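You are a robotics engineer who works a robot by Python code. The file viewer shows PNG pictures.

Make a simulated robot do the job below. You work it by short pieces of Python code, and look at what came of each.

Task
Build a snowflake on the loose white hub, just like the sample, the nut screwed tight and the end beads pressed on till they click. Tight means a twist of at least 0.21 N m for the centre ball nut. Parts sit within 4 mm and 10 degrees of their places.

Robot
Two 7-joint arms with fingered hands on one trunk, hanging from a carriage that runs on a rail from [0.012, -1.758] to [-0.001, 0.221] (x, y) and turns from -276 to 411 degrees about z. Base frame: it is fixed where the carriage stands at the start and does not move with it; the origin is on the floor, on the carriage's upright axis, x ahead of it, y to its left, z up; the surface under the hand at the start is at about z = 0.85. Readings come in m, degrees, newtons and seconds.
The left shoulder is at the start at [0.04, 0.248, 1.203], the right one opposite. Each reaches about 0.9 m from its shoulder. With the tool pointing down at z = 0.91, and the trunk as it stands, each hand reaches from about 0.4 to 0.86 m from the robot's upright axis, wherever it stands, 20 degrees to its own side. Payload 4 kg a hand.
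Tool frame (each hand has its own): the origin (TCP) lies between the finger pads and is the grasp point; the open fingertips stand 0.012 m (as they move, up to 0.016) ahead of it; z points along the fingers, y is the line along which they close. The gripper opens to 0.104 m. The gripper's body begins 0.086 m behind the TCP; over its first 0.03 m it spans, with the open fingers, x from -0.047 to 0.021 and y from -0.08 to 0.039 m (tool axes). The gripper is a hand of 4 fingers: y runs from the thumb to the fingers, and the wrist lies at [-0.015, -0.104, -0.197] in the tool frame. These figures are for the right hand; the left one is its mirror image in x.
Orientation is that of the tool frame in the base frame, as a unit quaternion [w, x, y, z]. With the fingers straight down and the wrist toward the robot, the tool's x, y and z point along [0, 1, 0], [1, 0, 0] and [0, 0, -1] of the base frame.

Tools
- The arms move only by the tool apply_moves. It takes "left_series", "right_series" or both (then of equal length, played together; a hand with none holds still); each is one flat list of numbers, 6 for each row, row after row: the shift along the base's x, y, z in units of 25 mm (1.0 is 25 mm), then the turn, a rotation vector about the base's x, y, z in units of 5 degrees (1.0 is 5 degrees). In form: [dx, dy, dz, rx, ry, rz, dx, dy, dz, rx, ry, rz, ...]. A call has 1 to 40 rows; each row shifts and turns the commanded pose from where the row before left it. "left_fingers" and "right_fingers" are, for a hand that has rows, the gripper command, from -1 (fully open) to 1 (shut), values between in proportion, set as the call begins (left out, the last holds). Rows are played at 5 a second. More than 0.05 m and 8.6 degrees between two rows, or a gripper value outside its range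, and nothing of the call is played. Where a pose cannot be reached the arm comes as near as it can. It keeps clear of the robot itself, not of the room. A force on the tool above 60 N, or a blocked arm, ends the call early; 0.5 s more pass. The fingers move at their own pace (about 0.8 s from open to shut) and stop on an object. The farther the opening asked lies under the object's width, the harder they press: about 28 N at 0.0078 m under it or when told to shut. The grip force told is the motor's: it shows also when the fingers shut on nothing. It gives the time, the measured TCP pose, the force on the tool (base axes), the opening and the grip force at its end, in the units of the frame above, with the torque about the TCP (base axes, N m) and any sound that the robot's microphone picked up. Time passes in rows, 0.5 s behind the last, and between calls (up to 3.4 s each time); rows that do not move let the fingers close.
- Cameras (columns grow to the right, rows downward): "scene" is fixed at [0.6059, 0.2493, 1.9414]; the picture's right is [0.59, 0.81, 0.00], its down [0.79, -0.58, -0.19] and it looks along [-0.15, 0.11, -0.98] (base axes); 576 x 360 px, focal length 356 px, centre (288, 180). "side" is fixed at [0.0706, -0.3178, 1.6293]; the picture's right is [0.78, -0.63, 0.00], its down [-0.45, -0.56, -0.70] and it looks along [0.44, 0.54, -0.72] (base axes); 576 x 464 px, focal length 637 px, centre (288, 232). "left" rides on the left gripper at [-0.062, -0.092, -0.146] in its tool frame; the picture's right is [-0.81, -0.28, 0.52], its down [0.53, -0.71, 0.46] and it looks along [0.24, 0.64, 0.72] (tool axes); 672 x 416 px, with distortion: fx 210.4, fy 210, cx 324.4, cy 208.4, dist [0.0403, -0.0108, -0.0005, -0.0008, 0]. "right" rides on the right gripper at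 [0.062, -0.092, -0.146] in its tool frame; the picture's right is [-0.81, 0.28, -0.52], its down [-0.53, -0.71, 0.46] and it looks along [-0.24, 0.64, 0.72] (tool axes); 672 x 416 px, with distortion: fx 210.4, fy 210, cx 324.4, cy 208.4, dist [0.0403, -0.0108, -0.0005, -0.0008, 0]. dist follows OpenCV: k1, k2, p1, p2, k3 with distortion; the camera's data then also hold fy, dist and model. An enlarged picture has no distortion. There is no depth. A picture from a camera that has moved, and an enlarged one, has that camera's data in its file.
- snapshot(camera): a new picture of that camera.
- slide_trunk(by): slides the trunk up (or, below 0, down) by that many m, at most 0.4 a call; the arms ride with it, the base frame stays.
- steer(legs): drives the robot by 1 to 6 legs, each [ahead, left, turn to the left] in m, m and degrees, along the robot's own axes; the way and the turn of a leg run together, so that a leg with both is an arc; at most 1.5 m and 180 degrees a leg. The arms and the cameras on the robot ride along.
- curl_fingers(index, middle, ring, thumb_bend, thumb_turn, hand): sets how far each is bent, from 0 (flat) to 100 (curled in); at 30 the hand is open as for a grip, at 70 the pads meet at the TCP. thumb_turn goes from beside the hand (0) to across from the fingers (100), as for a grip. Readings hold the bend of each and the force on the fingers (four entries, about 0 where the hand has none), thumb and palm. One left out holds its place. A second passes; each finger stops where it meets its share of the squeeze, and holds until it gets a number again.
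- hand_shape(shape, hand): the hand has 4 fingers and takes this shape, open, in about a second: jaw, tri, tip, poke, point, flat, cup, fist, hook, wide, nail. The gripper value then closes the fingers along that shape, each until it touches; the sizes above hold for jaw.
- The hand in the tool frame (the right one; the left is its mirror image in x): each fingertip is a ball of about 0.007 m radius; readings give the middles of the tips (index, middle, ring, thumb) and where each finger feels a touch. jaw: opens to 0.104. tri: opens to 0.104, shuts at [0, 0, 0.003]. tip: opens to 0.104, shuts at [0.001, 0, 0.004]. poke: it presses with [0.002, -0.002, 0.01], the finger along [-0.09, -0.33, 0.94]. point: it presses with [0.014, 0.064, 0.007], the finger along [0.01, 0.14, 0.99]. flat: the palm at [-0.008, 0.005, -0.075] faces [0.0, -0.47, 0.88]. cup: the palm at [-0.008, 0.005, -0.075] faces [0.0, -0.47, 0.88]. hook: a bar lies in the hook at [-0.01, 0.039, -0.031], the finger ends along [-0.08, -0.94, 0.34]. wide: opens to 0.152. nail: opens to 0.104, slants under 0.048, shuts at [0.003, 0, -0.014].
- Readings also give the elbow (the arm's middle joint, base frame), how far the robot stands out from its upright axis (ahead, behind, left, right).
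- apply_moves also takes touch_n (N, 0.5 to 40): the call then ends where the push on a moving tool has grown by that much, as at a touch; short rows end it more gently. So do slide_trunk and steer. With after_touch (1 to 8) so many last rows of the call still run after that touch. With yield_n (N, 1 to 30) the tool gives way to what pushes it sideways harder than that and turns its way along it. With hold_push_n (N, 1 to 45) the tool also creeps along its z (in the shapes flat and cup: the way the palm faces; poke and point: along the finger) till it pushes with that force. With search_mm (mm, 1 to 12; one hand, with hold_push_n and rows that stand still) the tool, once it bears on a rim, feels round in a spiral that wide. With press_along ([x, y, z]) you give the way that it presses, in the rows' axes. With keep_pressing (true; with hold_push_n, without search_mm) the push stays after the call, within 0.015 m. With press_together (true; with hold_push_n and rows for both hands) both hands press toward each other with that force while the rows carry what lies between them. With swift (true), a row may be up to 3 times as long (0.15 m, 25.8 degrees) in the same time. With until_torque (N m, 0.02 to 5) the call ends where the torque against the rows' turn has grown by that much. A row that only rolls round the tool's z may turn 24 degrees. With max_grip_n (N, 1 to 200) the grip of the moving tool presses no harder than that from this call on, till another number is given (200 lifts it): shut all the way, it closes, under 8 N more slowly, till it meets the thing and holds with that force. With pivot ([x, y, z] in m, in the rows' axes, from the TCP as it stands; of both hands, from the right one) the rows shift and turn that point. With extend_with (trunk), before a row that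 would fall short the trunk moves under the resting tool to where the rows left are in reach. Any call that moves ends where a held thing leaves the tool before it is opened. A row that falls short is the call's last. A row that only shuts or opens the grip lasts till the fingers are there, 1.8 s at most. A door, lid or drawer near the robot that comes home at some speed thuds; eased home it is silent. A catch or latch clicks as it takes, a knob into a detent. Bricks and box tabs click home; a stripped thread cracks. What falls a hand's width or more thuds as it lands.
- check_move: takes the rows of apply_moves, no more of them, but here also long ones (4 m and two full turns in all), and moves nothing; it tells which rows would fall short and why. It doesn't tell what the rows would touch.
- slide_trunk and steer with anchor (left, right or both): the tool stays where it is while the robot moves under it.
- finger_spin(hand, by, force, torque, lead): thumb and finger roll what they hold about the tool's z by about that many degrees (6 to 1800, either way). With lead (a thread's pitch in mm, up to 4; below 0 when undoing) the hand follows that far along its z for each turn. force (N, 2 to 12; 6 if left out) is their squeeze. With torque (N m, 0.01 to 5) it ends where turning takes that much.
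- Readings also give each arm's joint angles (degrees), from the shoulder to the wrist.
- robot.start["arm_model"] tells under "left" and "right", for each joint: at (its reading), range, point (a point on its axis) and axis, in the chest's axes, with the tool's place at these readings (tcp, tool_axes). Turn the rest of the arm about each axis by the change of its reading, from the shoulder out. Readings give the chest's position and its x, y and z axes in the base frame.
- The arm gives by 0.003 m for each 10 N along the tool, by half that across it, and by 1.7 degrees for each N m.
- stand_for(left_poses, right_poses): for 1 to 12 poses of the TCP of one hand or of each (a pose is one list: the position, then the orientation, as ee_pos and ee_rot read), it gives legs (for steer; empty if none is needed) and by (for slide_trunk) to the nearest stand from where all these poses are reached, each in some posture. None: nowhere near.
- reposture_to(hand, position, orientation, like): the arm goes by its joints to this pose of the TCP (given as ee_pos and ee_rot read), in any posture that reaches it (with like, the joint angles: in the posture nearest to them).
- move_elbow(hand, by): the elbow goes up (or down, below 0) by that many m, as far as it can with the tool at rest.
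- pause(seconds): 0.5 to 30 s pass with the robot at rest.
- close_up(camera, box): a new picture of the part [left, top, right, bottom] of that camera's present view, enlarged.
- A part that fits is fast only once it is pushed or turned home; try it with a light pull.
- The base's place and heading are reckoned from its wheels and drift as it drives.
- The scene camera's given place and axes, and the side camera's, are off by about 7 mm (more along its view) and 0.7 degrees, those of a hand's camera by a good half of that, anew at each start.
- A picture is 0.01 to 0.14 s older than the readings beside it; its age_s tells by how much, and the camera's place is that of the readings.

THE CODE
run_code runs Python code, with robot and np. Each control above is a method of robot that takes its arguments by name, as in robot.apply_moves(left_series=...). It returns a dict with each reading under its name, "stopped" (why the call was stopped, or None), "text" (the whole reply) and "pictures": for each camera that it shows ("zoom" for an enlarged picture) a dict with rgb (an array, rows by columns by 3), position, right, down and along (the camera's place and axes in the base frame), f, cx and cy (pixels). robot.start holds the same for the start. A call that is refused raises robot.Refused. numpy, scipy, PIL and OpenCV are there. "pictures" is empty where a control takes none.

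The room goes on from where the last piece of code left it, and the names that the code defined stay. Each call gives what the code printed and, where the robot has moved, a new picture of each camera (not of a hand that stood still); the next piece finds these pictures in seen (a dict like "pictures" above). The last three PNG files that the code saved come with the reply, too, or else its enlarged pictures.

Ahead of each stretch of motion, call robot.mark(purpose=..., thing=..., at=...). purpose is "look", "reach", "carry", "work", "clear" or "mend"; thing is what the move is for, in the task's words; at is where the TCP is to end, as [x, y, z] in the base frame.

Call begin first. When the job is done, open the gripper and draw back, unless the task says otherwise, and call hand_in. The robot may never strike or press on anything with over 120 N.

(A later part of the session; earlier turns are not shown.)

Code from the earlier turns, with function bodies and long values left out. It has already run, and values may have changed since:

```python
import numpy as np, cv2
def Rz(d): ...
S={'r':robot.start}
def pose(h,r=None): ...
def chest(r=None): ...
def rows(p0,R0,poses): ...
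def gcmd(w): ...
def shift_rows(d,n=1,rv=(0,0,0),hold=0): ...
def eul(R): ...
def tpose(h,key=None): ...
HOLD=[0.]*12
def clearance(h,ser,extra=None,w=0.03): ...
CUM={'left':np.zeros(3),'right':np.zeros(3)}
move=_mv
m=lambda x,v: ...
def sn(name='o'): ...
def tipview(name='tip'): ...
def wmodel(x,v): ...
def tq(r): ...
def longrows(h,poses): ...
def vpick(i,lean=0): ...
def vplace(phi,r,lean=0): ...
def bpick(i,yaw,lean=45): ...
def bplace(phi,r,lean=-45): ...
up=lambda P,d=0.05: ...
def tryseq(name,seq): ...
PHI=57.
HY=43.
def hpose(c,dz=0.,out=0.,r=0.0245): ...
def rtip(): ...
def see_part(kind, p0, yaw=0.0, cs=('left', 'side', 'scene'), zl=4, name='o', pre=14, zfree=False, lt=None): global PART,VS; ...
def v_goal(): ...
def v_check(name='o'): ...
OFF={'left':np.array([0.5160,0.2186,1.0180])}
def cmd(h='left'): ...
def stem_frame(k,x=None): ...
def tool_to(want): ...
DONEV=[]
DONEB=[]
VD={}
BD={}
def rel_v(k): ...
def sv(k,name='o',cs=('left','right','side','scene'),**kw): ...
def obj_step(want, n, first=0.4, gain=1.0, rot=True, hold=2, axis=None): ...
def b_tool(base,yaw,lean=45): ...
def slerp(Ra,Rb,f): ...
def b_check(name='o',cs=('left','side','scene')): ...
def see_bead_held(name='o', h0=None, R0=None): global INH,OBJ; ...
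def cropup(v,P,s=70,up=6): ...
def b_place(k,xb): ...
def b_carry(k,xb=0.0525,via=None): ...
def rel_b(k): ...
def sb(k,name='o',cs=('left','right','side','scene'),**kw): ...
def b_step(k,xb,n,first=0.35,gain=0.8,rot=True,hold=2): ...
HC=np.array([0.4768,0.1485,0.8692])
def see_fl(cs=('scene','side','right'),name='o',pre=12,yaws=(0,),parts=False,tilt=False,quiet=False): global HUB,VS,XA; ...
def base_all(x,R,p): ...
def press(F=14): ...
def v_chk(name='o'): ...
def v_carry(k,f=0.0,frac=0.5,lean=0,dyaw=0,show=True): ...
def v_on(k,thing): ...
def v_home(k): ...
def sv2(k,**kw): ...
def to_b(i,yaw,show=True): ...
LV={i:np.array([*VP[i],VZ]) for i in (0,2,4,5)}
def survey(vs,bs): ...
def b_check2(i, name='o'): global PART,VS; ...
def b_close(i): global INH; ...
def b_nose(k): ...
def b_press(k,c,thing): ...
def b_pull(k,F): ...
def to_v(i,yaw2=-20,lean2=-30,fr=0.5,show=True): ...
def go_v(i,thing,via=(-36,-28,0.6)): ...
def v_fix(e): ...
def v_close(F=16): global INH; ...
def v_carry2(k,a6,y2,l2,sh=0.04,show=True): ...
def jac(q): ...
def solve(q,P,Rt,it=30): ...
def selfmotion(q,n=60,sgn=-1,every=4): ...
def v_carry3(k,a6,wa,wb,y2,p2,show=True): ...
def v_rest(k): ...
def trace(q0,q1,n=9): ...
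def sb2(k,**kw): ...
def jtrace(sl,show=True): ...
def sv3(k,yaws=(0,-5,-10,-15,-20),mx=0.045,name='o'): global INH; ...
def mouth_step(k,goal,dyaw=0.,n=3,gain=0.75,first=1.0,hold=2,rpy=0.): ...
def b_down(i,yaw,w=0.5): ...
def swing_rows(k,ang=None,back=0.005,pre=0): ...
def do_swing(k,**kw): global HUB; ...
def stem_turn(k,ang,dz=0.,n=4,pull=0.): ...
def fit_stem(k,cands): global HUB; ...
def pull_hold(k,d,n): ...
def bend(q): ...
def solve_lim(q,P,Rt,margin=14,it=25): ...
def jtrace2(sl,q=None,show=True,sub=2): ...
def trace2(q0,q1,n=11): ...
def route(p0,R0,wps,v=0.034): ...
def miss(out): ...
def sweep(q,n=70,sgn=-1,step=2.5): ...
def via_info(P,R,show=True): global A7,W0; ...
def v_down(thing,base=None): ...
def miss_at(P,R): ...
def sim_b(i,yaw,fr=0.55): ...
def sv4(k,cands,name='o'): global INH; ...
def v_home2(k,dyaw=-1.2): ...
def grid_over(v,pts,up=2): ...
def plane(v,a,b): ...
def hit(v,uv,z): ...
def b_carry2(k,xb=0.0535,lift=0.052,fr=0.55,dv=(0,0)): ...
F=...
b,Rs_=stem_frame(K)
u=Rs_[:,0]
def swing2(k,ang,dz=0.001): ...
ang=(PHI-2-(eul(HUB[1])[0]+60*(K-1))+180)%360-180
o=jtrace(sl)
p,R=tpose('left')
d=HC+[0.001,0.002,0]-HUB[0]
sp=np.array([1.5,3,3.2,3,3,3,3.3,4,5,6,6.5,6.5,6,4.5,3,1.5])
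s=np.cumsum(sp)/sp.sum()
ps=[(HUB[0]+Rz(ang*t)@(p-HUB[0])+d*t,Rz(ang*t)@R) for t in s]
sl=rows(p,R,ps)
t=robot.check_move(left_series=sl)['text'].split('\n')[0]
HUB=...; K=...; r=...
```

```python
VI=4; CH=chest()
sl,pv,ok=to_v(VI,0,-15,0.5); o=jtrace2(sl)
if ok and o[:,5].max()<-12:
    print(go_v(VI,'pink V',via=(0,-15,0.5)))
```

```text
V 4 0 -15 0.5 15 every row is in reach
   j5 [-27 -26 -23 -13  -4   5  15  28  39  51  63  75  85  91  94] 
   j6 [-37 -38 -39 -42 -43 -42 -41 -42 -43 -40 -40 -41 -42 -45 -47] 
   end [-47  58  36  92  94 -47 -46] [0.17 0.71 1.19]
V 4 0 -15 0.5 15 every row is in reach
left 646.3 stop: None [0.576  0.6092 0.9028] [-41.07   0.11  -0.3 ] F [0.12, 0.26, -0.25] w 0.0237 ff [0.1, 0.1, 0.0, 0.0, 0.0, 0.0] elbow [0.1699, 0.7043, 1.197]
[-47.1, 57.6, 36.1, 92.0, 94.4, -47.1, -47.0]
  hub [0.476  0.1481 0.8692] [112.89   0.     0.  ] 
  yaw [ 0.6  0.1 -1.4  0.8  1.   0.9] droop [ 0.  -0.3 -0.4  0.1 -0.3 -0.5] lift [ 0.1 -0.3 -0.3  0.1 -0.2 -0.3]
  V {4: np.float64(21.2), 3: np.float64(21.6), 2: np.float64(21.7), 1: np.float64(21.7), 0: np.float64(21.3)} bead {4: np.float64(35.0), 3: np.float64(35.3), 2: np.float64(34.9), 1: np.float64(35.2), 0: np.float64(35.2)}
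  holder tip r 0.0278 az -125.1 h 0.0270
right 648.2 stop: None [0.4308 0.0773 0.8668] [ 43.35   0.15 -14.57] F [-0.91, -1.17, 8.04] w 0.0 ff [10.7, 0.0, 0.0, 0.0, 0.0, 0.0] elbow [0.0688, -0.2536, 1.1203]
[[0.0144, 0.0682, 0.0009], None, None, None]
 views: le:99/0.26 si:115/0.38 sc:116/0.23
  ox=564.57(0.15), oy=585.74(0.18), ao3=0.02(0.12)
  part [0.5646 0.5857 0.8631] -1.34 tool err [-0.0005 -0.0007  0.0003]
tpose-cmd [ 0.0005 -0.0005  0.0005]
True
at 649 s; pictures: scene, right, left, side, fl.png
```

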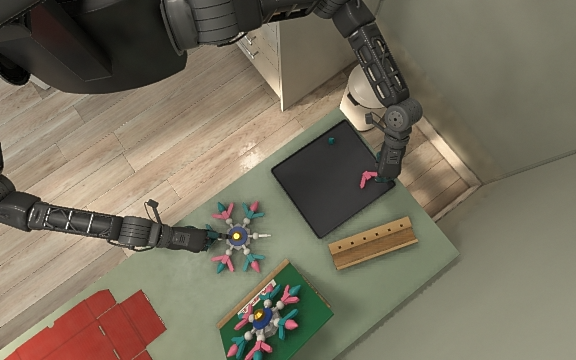

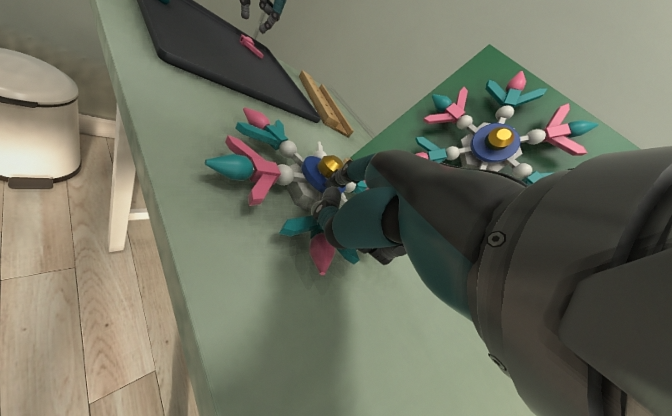

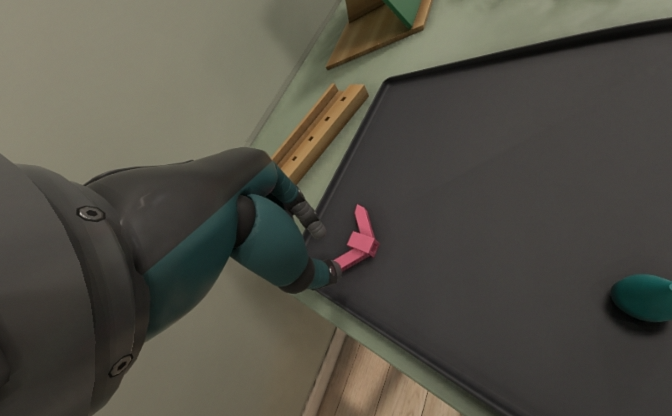

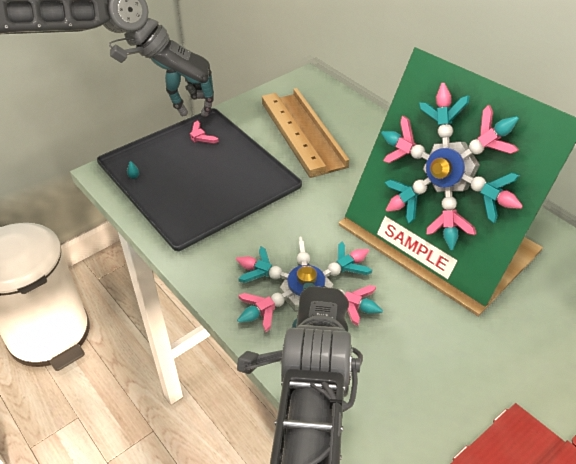

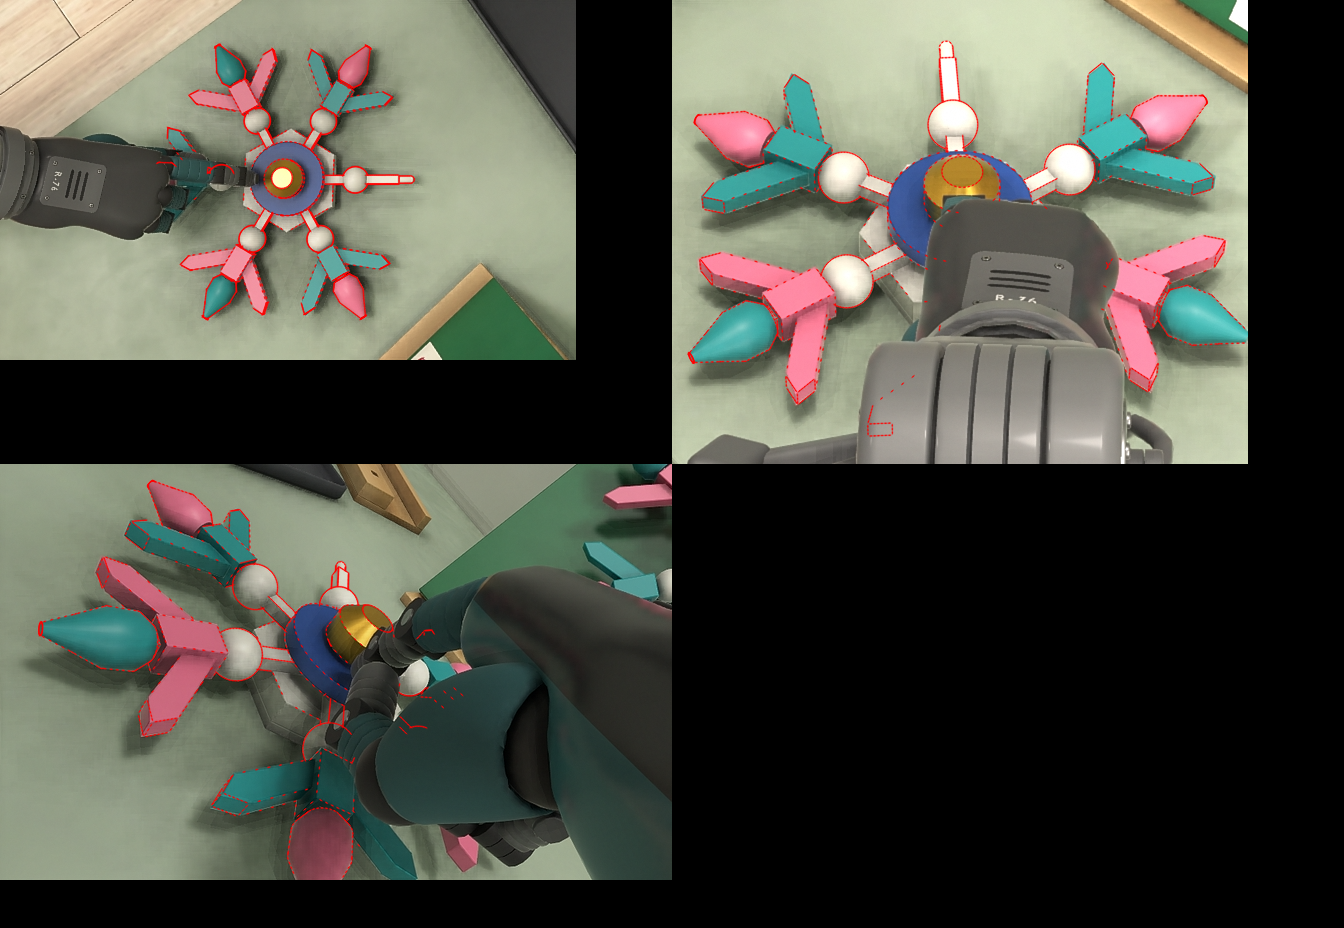

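```python
pt,Rt=tpose('left'); e=v_down('pink V',base=0.3*pt+0.7*cmd()+[0,0,0.0008])
if abs(e[0])<0.004 and abs(e[1])<0.003 and 0.0026<e[2]<0.0053:
    v_close(F=10); del LV[VI]
    see_fl(name=None); CH=chest()
    sl,pw,ok=v_carry(K,f=0.3,frac=0.5); jtrace(sl)
```

```text
left 651.1 stop: None [0.5775 0.6117 0.8667] [-41.07   0.09   0.21] F [0.0, -0.07, 0.05] w 0.0237 ff [0.0, 0.0, 0.0, 0.0, 0.0, 0.0] elbow [0.1741, 0.7003, 1.181]
[-42.3, 57.2, 29.1, 87.6, 94.8, -44.6, -50.4]
 views: le:109/0.28 si:115/0.41 sc:113/0.26
  ox=564.53(0.15), oy=585.69(0.18), ao3=0.02(0.11)
  part [0.5645 0.5857 0.8631] -1.32 tool err [0.0003 0.0004 0.0003]
  wing point in tool [-2.9  0.9  3.9] tpose-cmd [1.1 1.9 0.2]
left 653.6 stop: None [0.5771 0.6116 0.8665] [-41.07   0.09   0.21] F [-0.05, 0.13, -0.07] w 0.0068 ff [9.5, 0.1, 0.0, 0.1, 9.6, 0.0] elbow [0.1748, 0.7036, 1.1809]
[[-0.0002, 0.0062, 0.0033], None, None, [0.0007, -0.0052, 0.0031]]
  coarse [3.31 4.53 2.25] [-0.0296  0.0052  0.0046] [-6.57  2.78 -0.07]
 views: le:94/0.27
  ox=560.80(0.29), oy=586.19(0.14), oz=863.08(0.46), ao1=0.52(0.33), ao2=0.35(0.34), ao3=0.21(0.15)
  held: in tool [-0.0299  0.0044  0.0034] ypr [-6.33  3.19  0.41]
  hub [0.4779 0.1495 0.8692] [114.   0.   0.] 
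  yaw [ 0.6  0.4 -1.4  0.9  1.2  1. ] droop [-0.1 -0.5 -0.3  0.  -0.2 -0.5] lift [ 0.2 -0.3 -0.3 -0.  -0.1 -0.2]
0.3 0.5 0 0 15 every row is in reach
   j6 [-46 -47 -43 -39 -38 -40 -44 -51 -60 -68 -76 -83 -88 -90 -91] 
   end [ -3  24 -20 116 -17 -91  68] j4 max 122 j7 -49 68
at 654 s; pictures: scene, right, left, side, o.png, held.png
```

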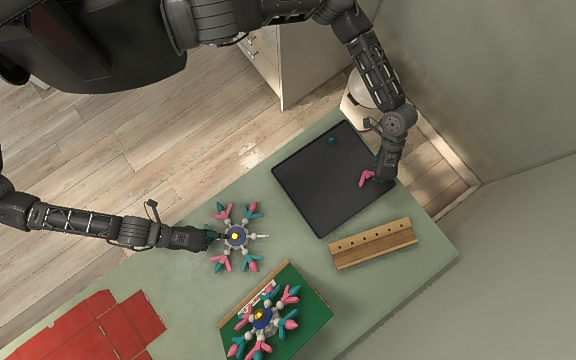

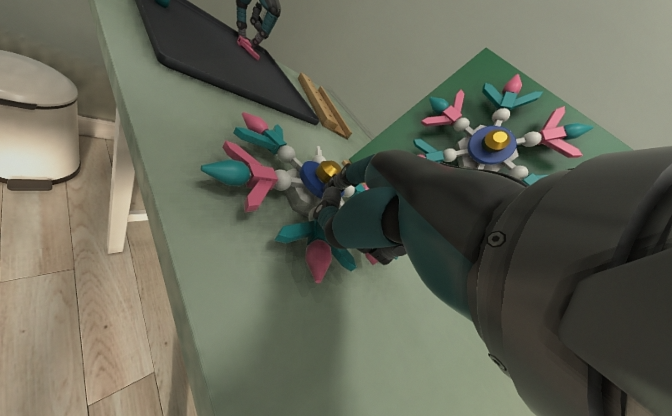

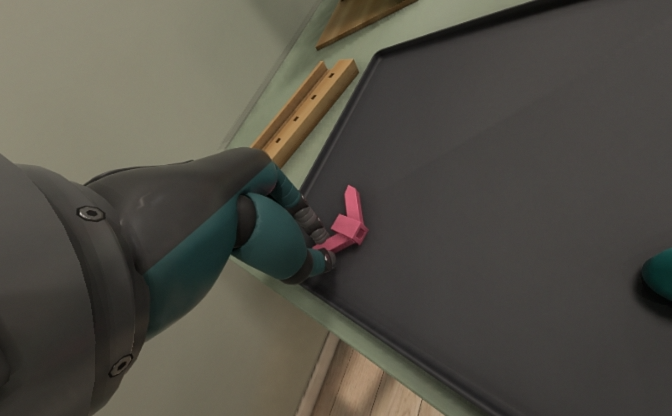

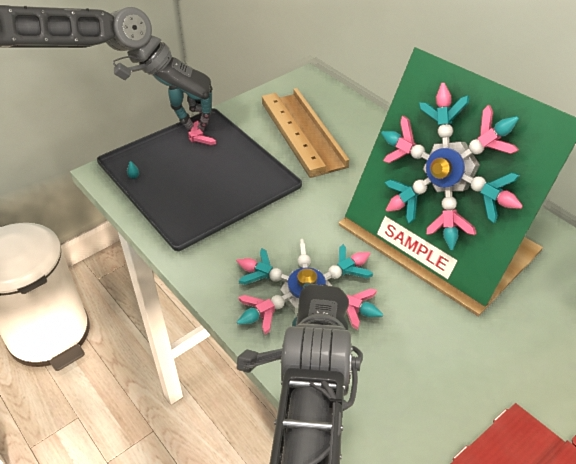

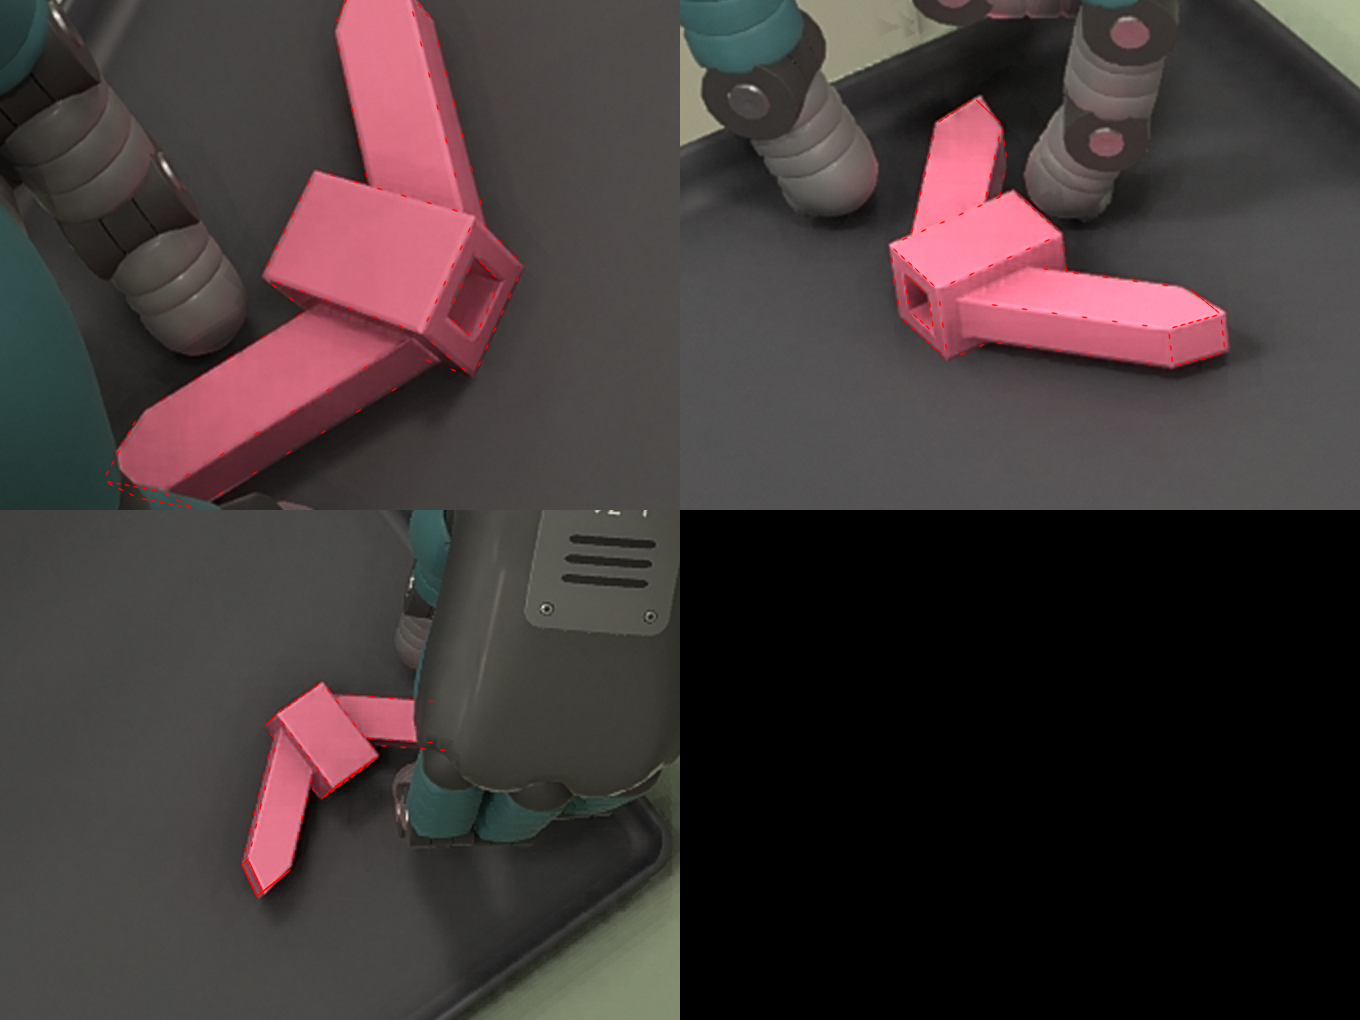

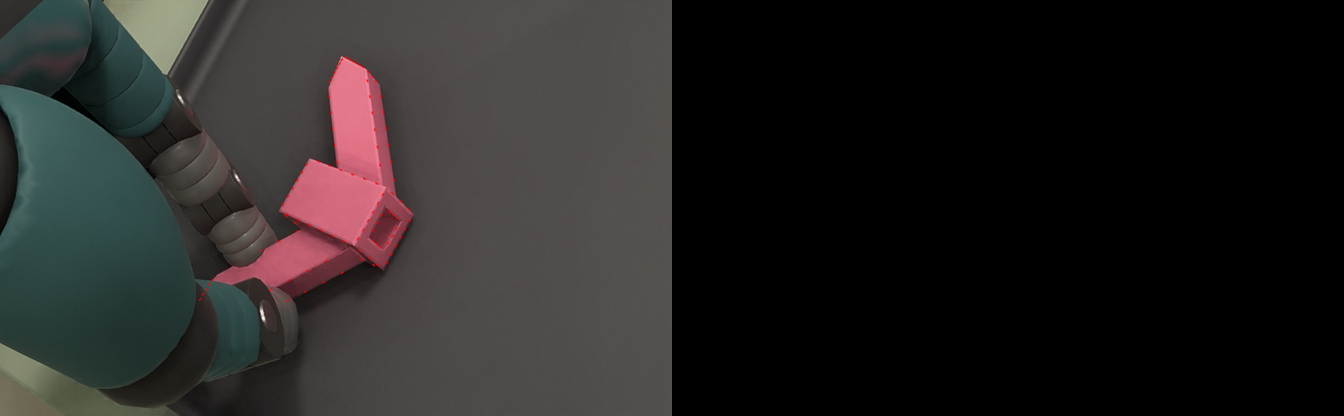

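```python
b,Rs_=stem_frame(K); u=Rs_[:,0]
a=np.array(sl).reshape(-1,6); a[-3:,:3]+=u*0.002/0.025/3; sl=list(a.ravel())
robot.mark(purpose='carry',thing='pink V',at=list(pw+u*0.002))
r=move(left_series=sl+HOLD); print(r['left_joint angles'],r['left_fingertips'][0],r['left_fingertips'][3])
c,f,e=sv2(K)
```

```text
left 657.7 stop: None [0.5328 0.273  0.8783] [20.5   1.42 -3.06] F [-0.23, -0.12, -0.16] w 0.0054 ff [9.6, 0.0, 0.0, 0.1, 9.6, 0.1] elbow [0.1861, 0.4994, 1.012]
[-4.9, 20.0, -17.3, 115.5, -19.6, -89.0, 64.5] [-0.0022, 0.0109, 0.0035] [-0.0015, -0.0109, 0.0027]
  coarse [4.16 4.15 2.32] [-0.0269  0.0044  0.0035] [58.97 -1.4   1.27]
  search 1.8 mm 0.0 deg (score 4.35 vs mean 3.23); hub [0.4786 0.1502 0.8692] [114.3   0.    0. ] in tool [-0.0266  0.0053  0.0049]
  V centre [68.1  0.6 -1.1] mouth [56.2 -0.1 -1.4] ypr [ 3.32 -1.35  0.7 ] | tpose-cmd [1.4 0.2 0.1]
at 658 s; pictures: scene, left, side, o.png
```

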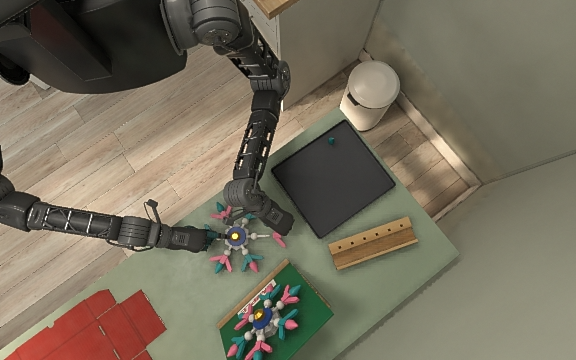

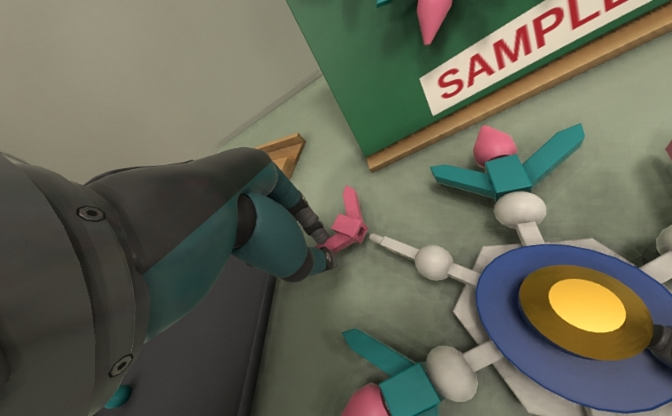

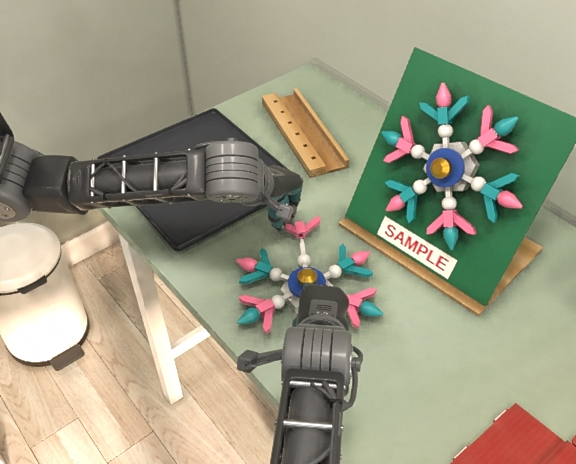

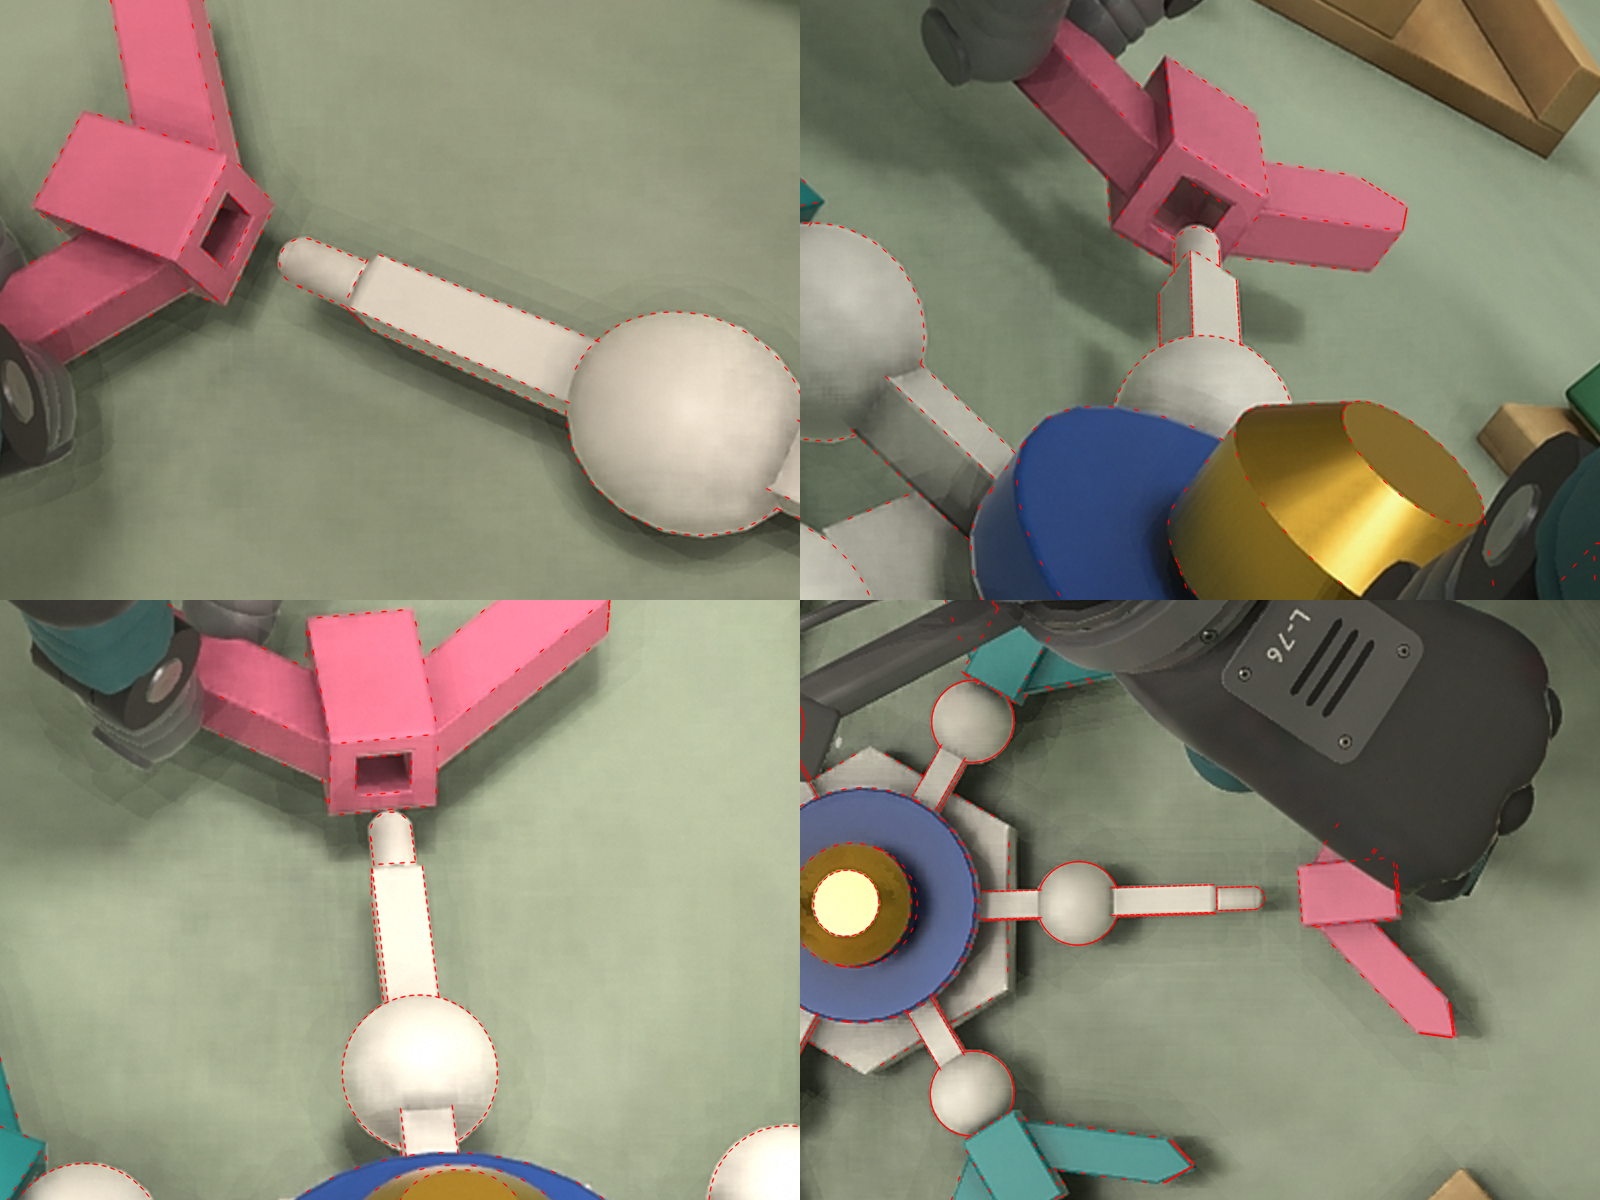

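```python
r=move(left_series=mouth_step(K,[0.0485,0,0],dyaw=-4.3,n=4,first=0.75,gain=0.8,rpy=0.8),touch_n=3.0); print(r['left_fingertips'][0],r['left_fingertips'][3])
c,f,e=sv2(K)
if not r['stopped'] and f[0]>0.0455 and max(abs(f[1]),abs(f[2]))<0.0017:
    r=move(left_series=mouth_step(K,[0.0385,0.0002,0],dyaw=-0.6*(e[0]+1.5),n=6,first=0.25,gain=0.85,rpy=0.6),touch_n=3.0); print(r['left_fingertips'][0],r['left_fingertips'][3])
    c,f,e=sv2(K)
if r['stopped']: OFF['left']=pose('left')[0]-CUM['left']
```

```text
left 659.4 stop: None [0.5305 0.2691 0.8785] [16.43  0.64 -2.38] F [-0.05, -0.27, 0.04] w 0.0054 ff [9.6, 0.0, 0.0, 0.0, 9.6, 0.0] elbow [0.1827, 0.5063, 1.0184]
[-0.0022, 0.0109, 0.0035] [-0.0015, -0.0109, 0.0027]
  coarse [4.26 4.09 2.79] [-0.0287  0.0044  0.0061] [54.58 -0.67 -0.1 ]
  search 0.0 mm 0.0 deg (score 4.28 vs mean 3.17); hub [0.4781 0.15   0.8692] [114.12   0.     0.  ] in tool [-0.0288  0.004   0.0056]
  V centre [61.2  0.2 -0. ] mouth [49.2  0.2 -0.1] ypr [-0.4 -0.3  0.3] | tpose-cmd [1.8 2.9 1.3]
left 661.8 stop: None [0.5241 0.2605 0.8781] [15.7   0.63 -2.54] F [-0.06, -0.16, 0.03] w 0.0054 ff [9.6, 0.0, 0.0, 0.0, 9.6, 0.0] elbow [0.1853, 0.5038, 1.0157]
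[-0.0022, 0.0109, 0.0035] [-0.0015, -0.0109, 0.0027]
  coarse [3.82 3.35 2.68] [-0.0297  0.0055  0.0048] [54.12 -0.4   0.49]
  search 1.2 mm 0.0 deg (score 4.20 vs mean 3.11); hub [0.4784 0.1503 0.8692] [114.25   0.     0.  ] in tool [-0.0295  0.006   0.0056]
  V centre [49.8 -0.3 -0.4] mouth [37.8 -0.1 -0.4] ypr [-1.19 -0.16  0.27] | tpose-cmd [-0.4  2.7  0.9]
at 662 s; pictures: scene, left, side, o.png
```

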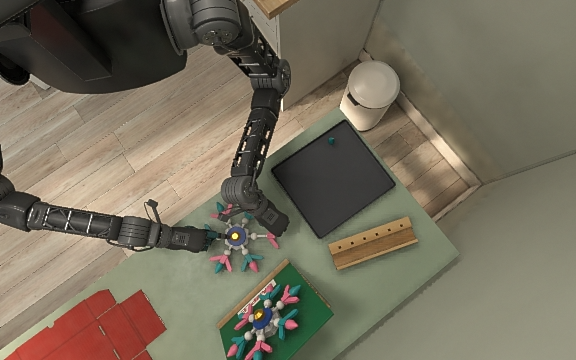

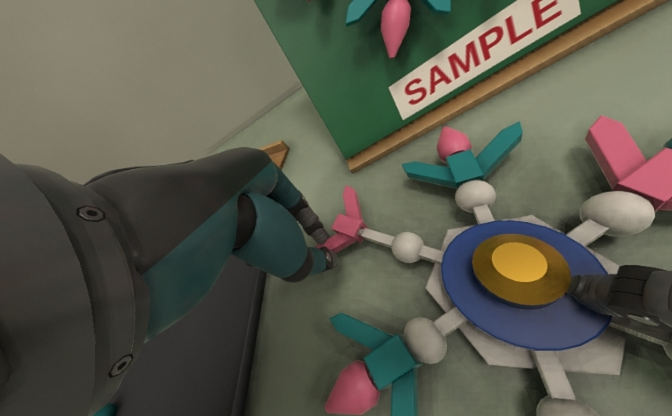

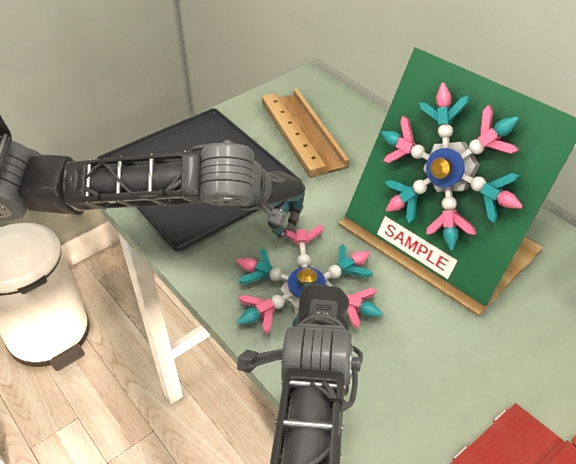

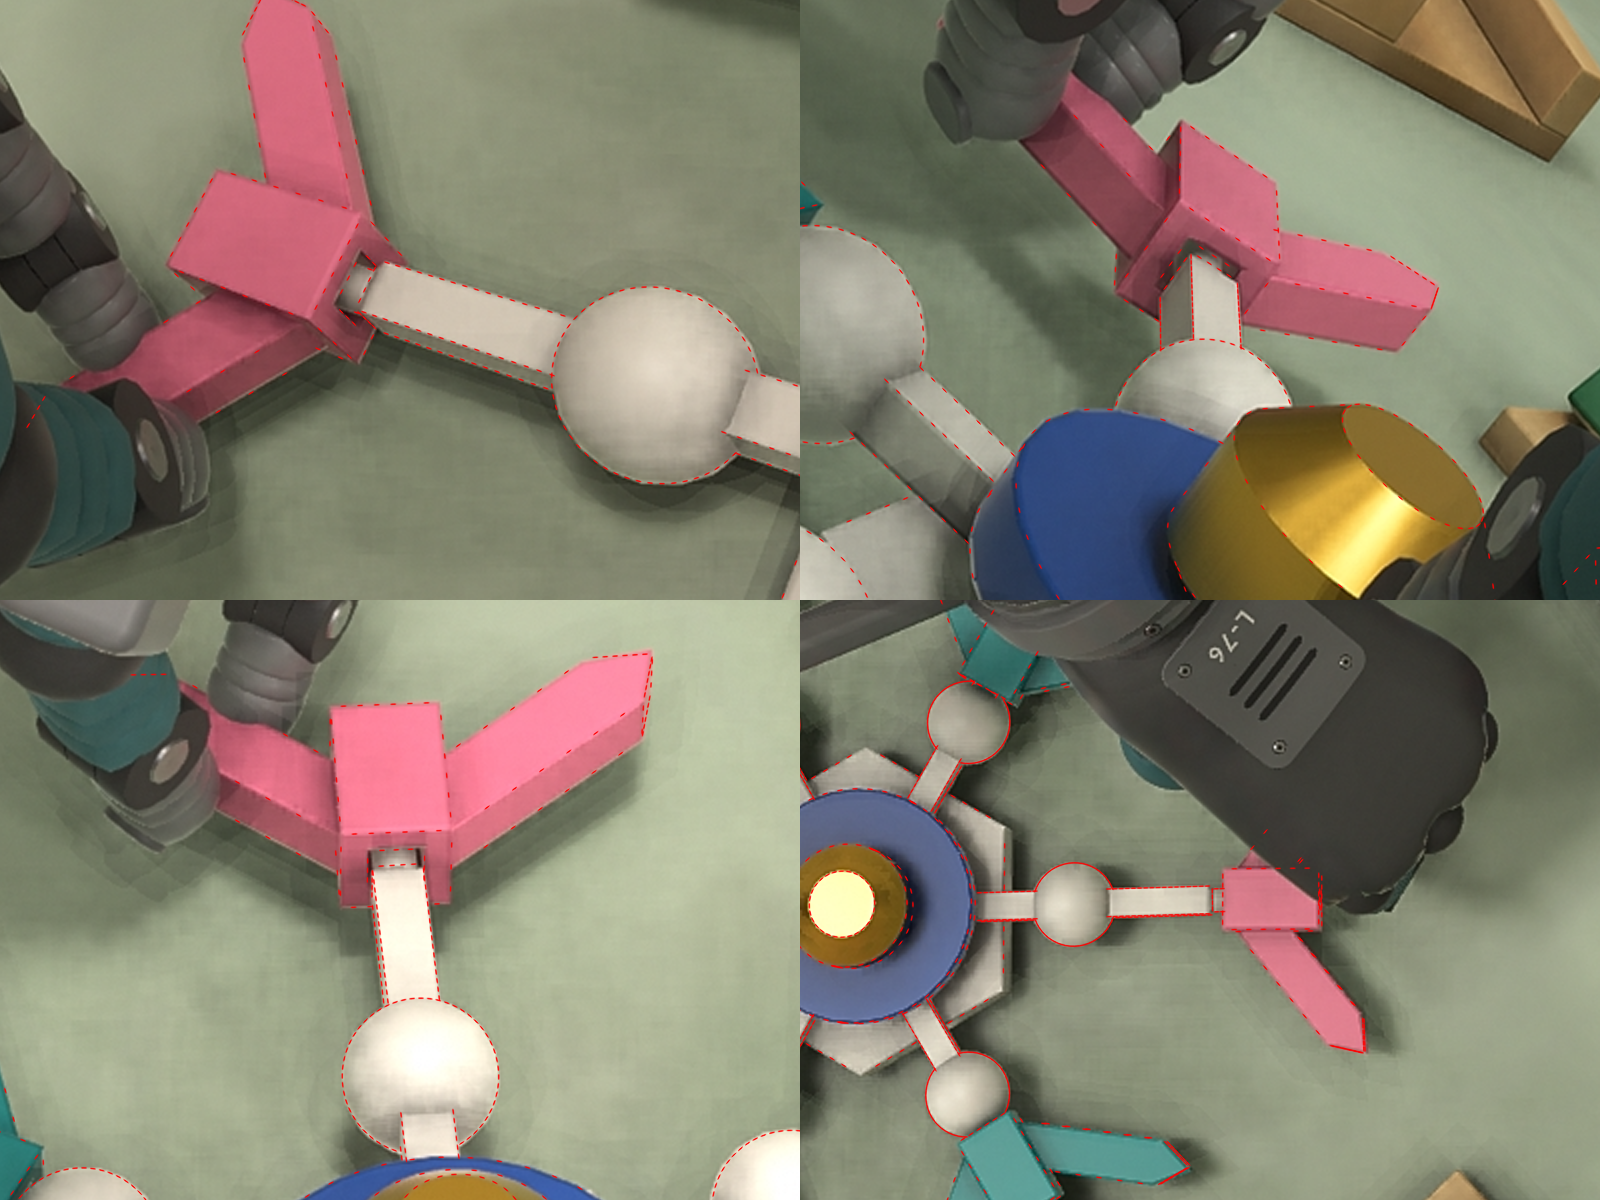

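```python
r=move(left_series=mouth_step(K,[0.0295,0.0003,0.0001],dyaw=0.0,n=7,first=0.25,gain=0.95,rpy=0.5),touch_n=2.8); print(r['left_fingertips'][0],r['left_fingertips'][3])
if r['stopped']: OFF['left']=pose('left')[0]-CUM['left']
c,f,e=sv2(K)
if not r['stopped'] and f[0]<0.0320 and abs(e[0])<2.5 and max(abs(f[1]),abs(f[2]))<0.001:
    c,f,e=v_home2(K,dyaw=-0.8*max(0,e[0]+0.7))
```

```text
left 663.8 stop: None [0.521  0.2518 0.8778] [15.7   0.63 -2.54] F [-0.12, 0.35, 0.25] w 0.0054 ff [9.5, 0.0, 0.0, 0.0, 9.6, 0.0] elbow [0.1823, 0.5011, 1.0123]
[-0.0022, 0.0109, 0.0035] [-0.0015, -0.0109, 0.0027]
  coarse [3.99 3.04 3.42] [-0.0272  0.0055  0.0051] [54.3  -1.14  0.34]
  search -0.2 mm 0.0 deg (score 4.25 vs mean 3.15); hub [0.4782 0.1499 0.8692] [114.1   0.    0. ] in tool [-0.0273  0.005   0.0045]
  V centre [42.1 -0.4  0.3] mouth [30.1 -0.3  0.2] ypr [-0.61 -0.75  0.86] | tpose-cmd [1.9 0.6 0.1]
left 666.3 stop: None [0.507  0.2353 0.8779] [15.54  0.36 -2.75] F [0.19, -0.1, -0.24] w 0.0054 ff [9.7, 0.0, 0.0, 0.1, 9.6, 0.1] elbow [0.177, 0.495, 1.0075]
[-0.0022, 0.0109, 0.0035] [-0.0015, -0.0109, 0.0027]
  coarse [3.88 3.8  2.66] [-0.028   0.0061  0.004 ] [55.65  0.29 -0.31]
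  search 0.6 mm 0.0 deg (score 4.22 vs mean 3.16); hub [0.4782 0.15   0.8692] [114.19   0.     0.  ] in tool [-0.028   0.0066  0.0047]
  V centre [21.1  0.1  0.3] mouth [ 9.1 -0.1  0.5] ypr [ 0.56  0.72 -0.34] | tpose-cmd [0.2 1.1 0.2]
at 666 s; pictures: scene, left, side, o.png
```

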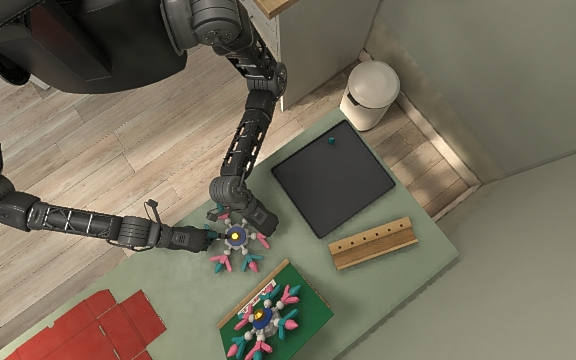

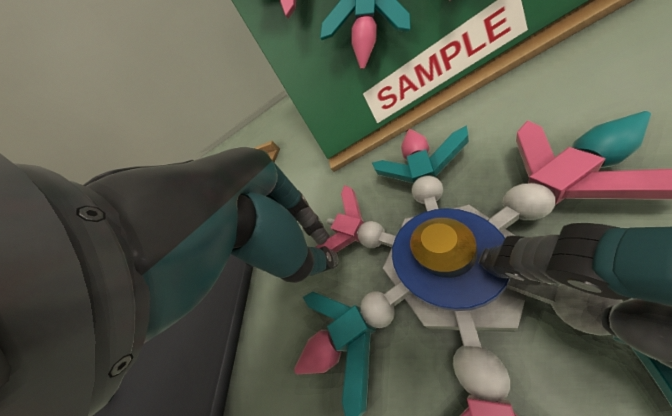

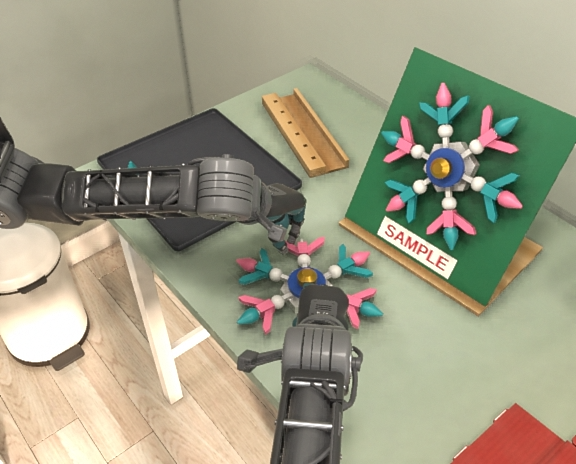

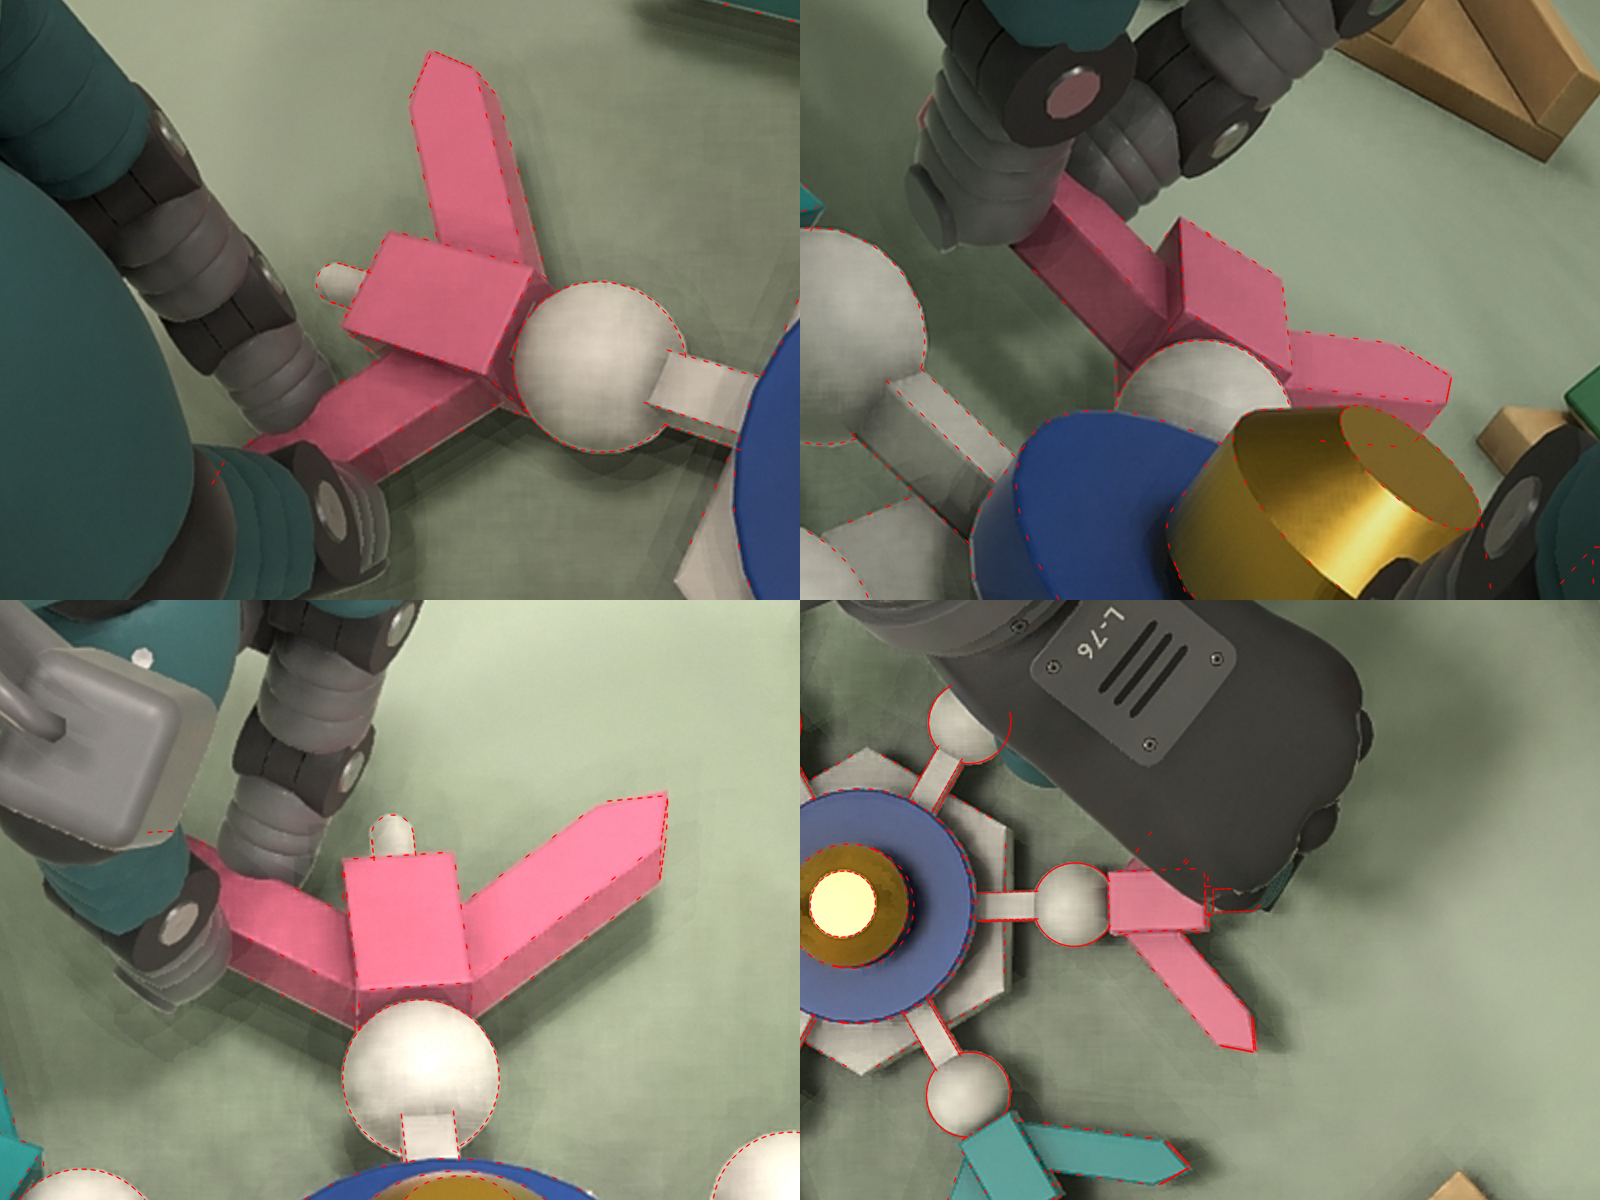

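```python
DONEV.append(K); VD[K]=c[0]
BI,BY=4,-50
sl,pb,ok=to_b(BI,BY); clearance('left',sl+shift_rows([0,0,-0.034],4),w=0.030)
t=robot.check_move(left_series=sl+shift_rows([0,0,-0.034],2))['text'].split('\n')[0]; print(t[:120])
if t.startswith('every row'):
    robot.mark(purpose='reach',thing='teal end bead',at=list(pb))
    r=move(left_series=sl+HOLD,left_fingers=gcmd(0.019)); print(r['left_joint angles'])
    see_fl(name=None,parts=True)
    d=b_check2(BI)
```

```text
B 4 yaw -50 16 left hand would fall short: row 25 (row 25: the arm would meet the robot's body; short by 0.013 m and 7.0 degrees; another posture of the arm reaches the last pose; with 
 easel clearance min 0.093 (row 0 of 20); hand body above table 0.030
every row is in reach
left 671.1 stop: None [0.409  0.5668 0.9069] [-49.69  44.78  -0.16] F [0.34, -0.21, -0.22] w 0.0195 ff [0.0, 0.0, 0.0, 0.0, 0.1, 0.0] elbow [-0.0912, 0.5797, 1.1719]
[-66.6, 7.9, 34.2, 133.6, 37.5, -19.8, -61.0]
  hub [0.4783 0.1501 0.8692] [114.04   0.     0.  ] 
  yaw [ 1.   0.9 -1.1  1.1  1.4  1.6] droop [-0.2 -0.7 -0.3  0.  -0.2 -0.3] lift [ 0.1 -0.4 -0.1 -0.  -0.  -0.2]
  V {4: np.float64(21.1), 3: np.float64(21.6), 2: np.float64(22.1), 1: np.float64(21.7), 0: np.float64(21.2), 5: np.float64(21.0)} bead {4: np.float64(35.1), 3: np.float64(35.2), 2: np.float64(35.0), 1: np.float64(35.4), 0: np.float64(35.1)}
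 views: le:81/0.27
  
   tleft [ 0.22 -1.29  0.83 -1.62 -0.81 -2.03] [0.48 0.49 0.43 2.25 2.53 2.68]
  bead off pinch: away from hand -1.8 along-y -0.7 up -36.5 mm | tpose-cmd [1.7 0.7 2.5]
at 671 s; pictures: scene, left, side, o.png
```

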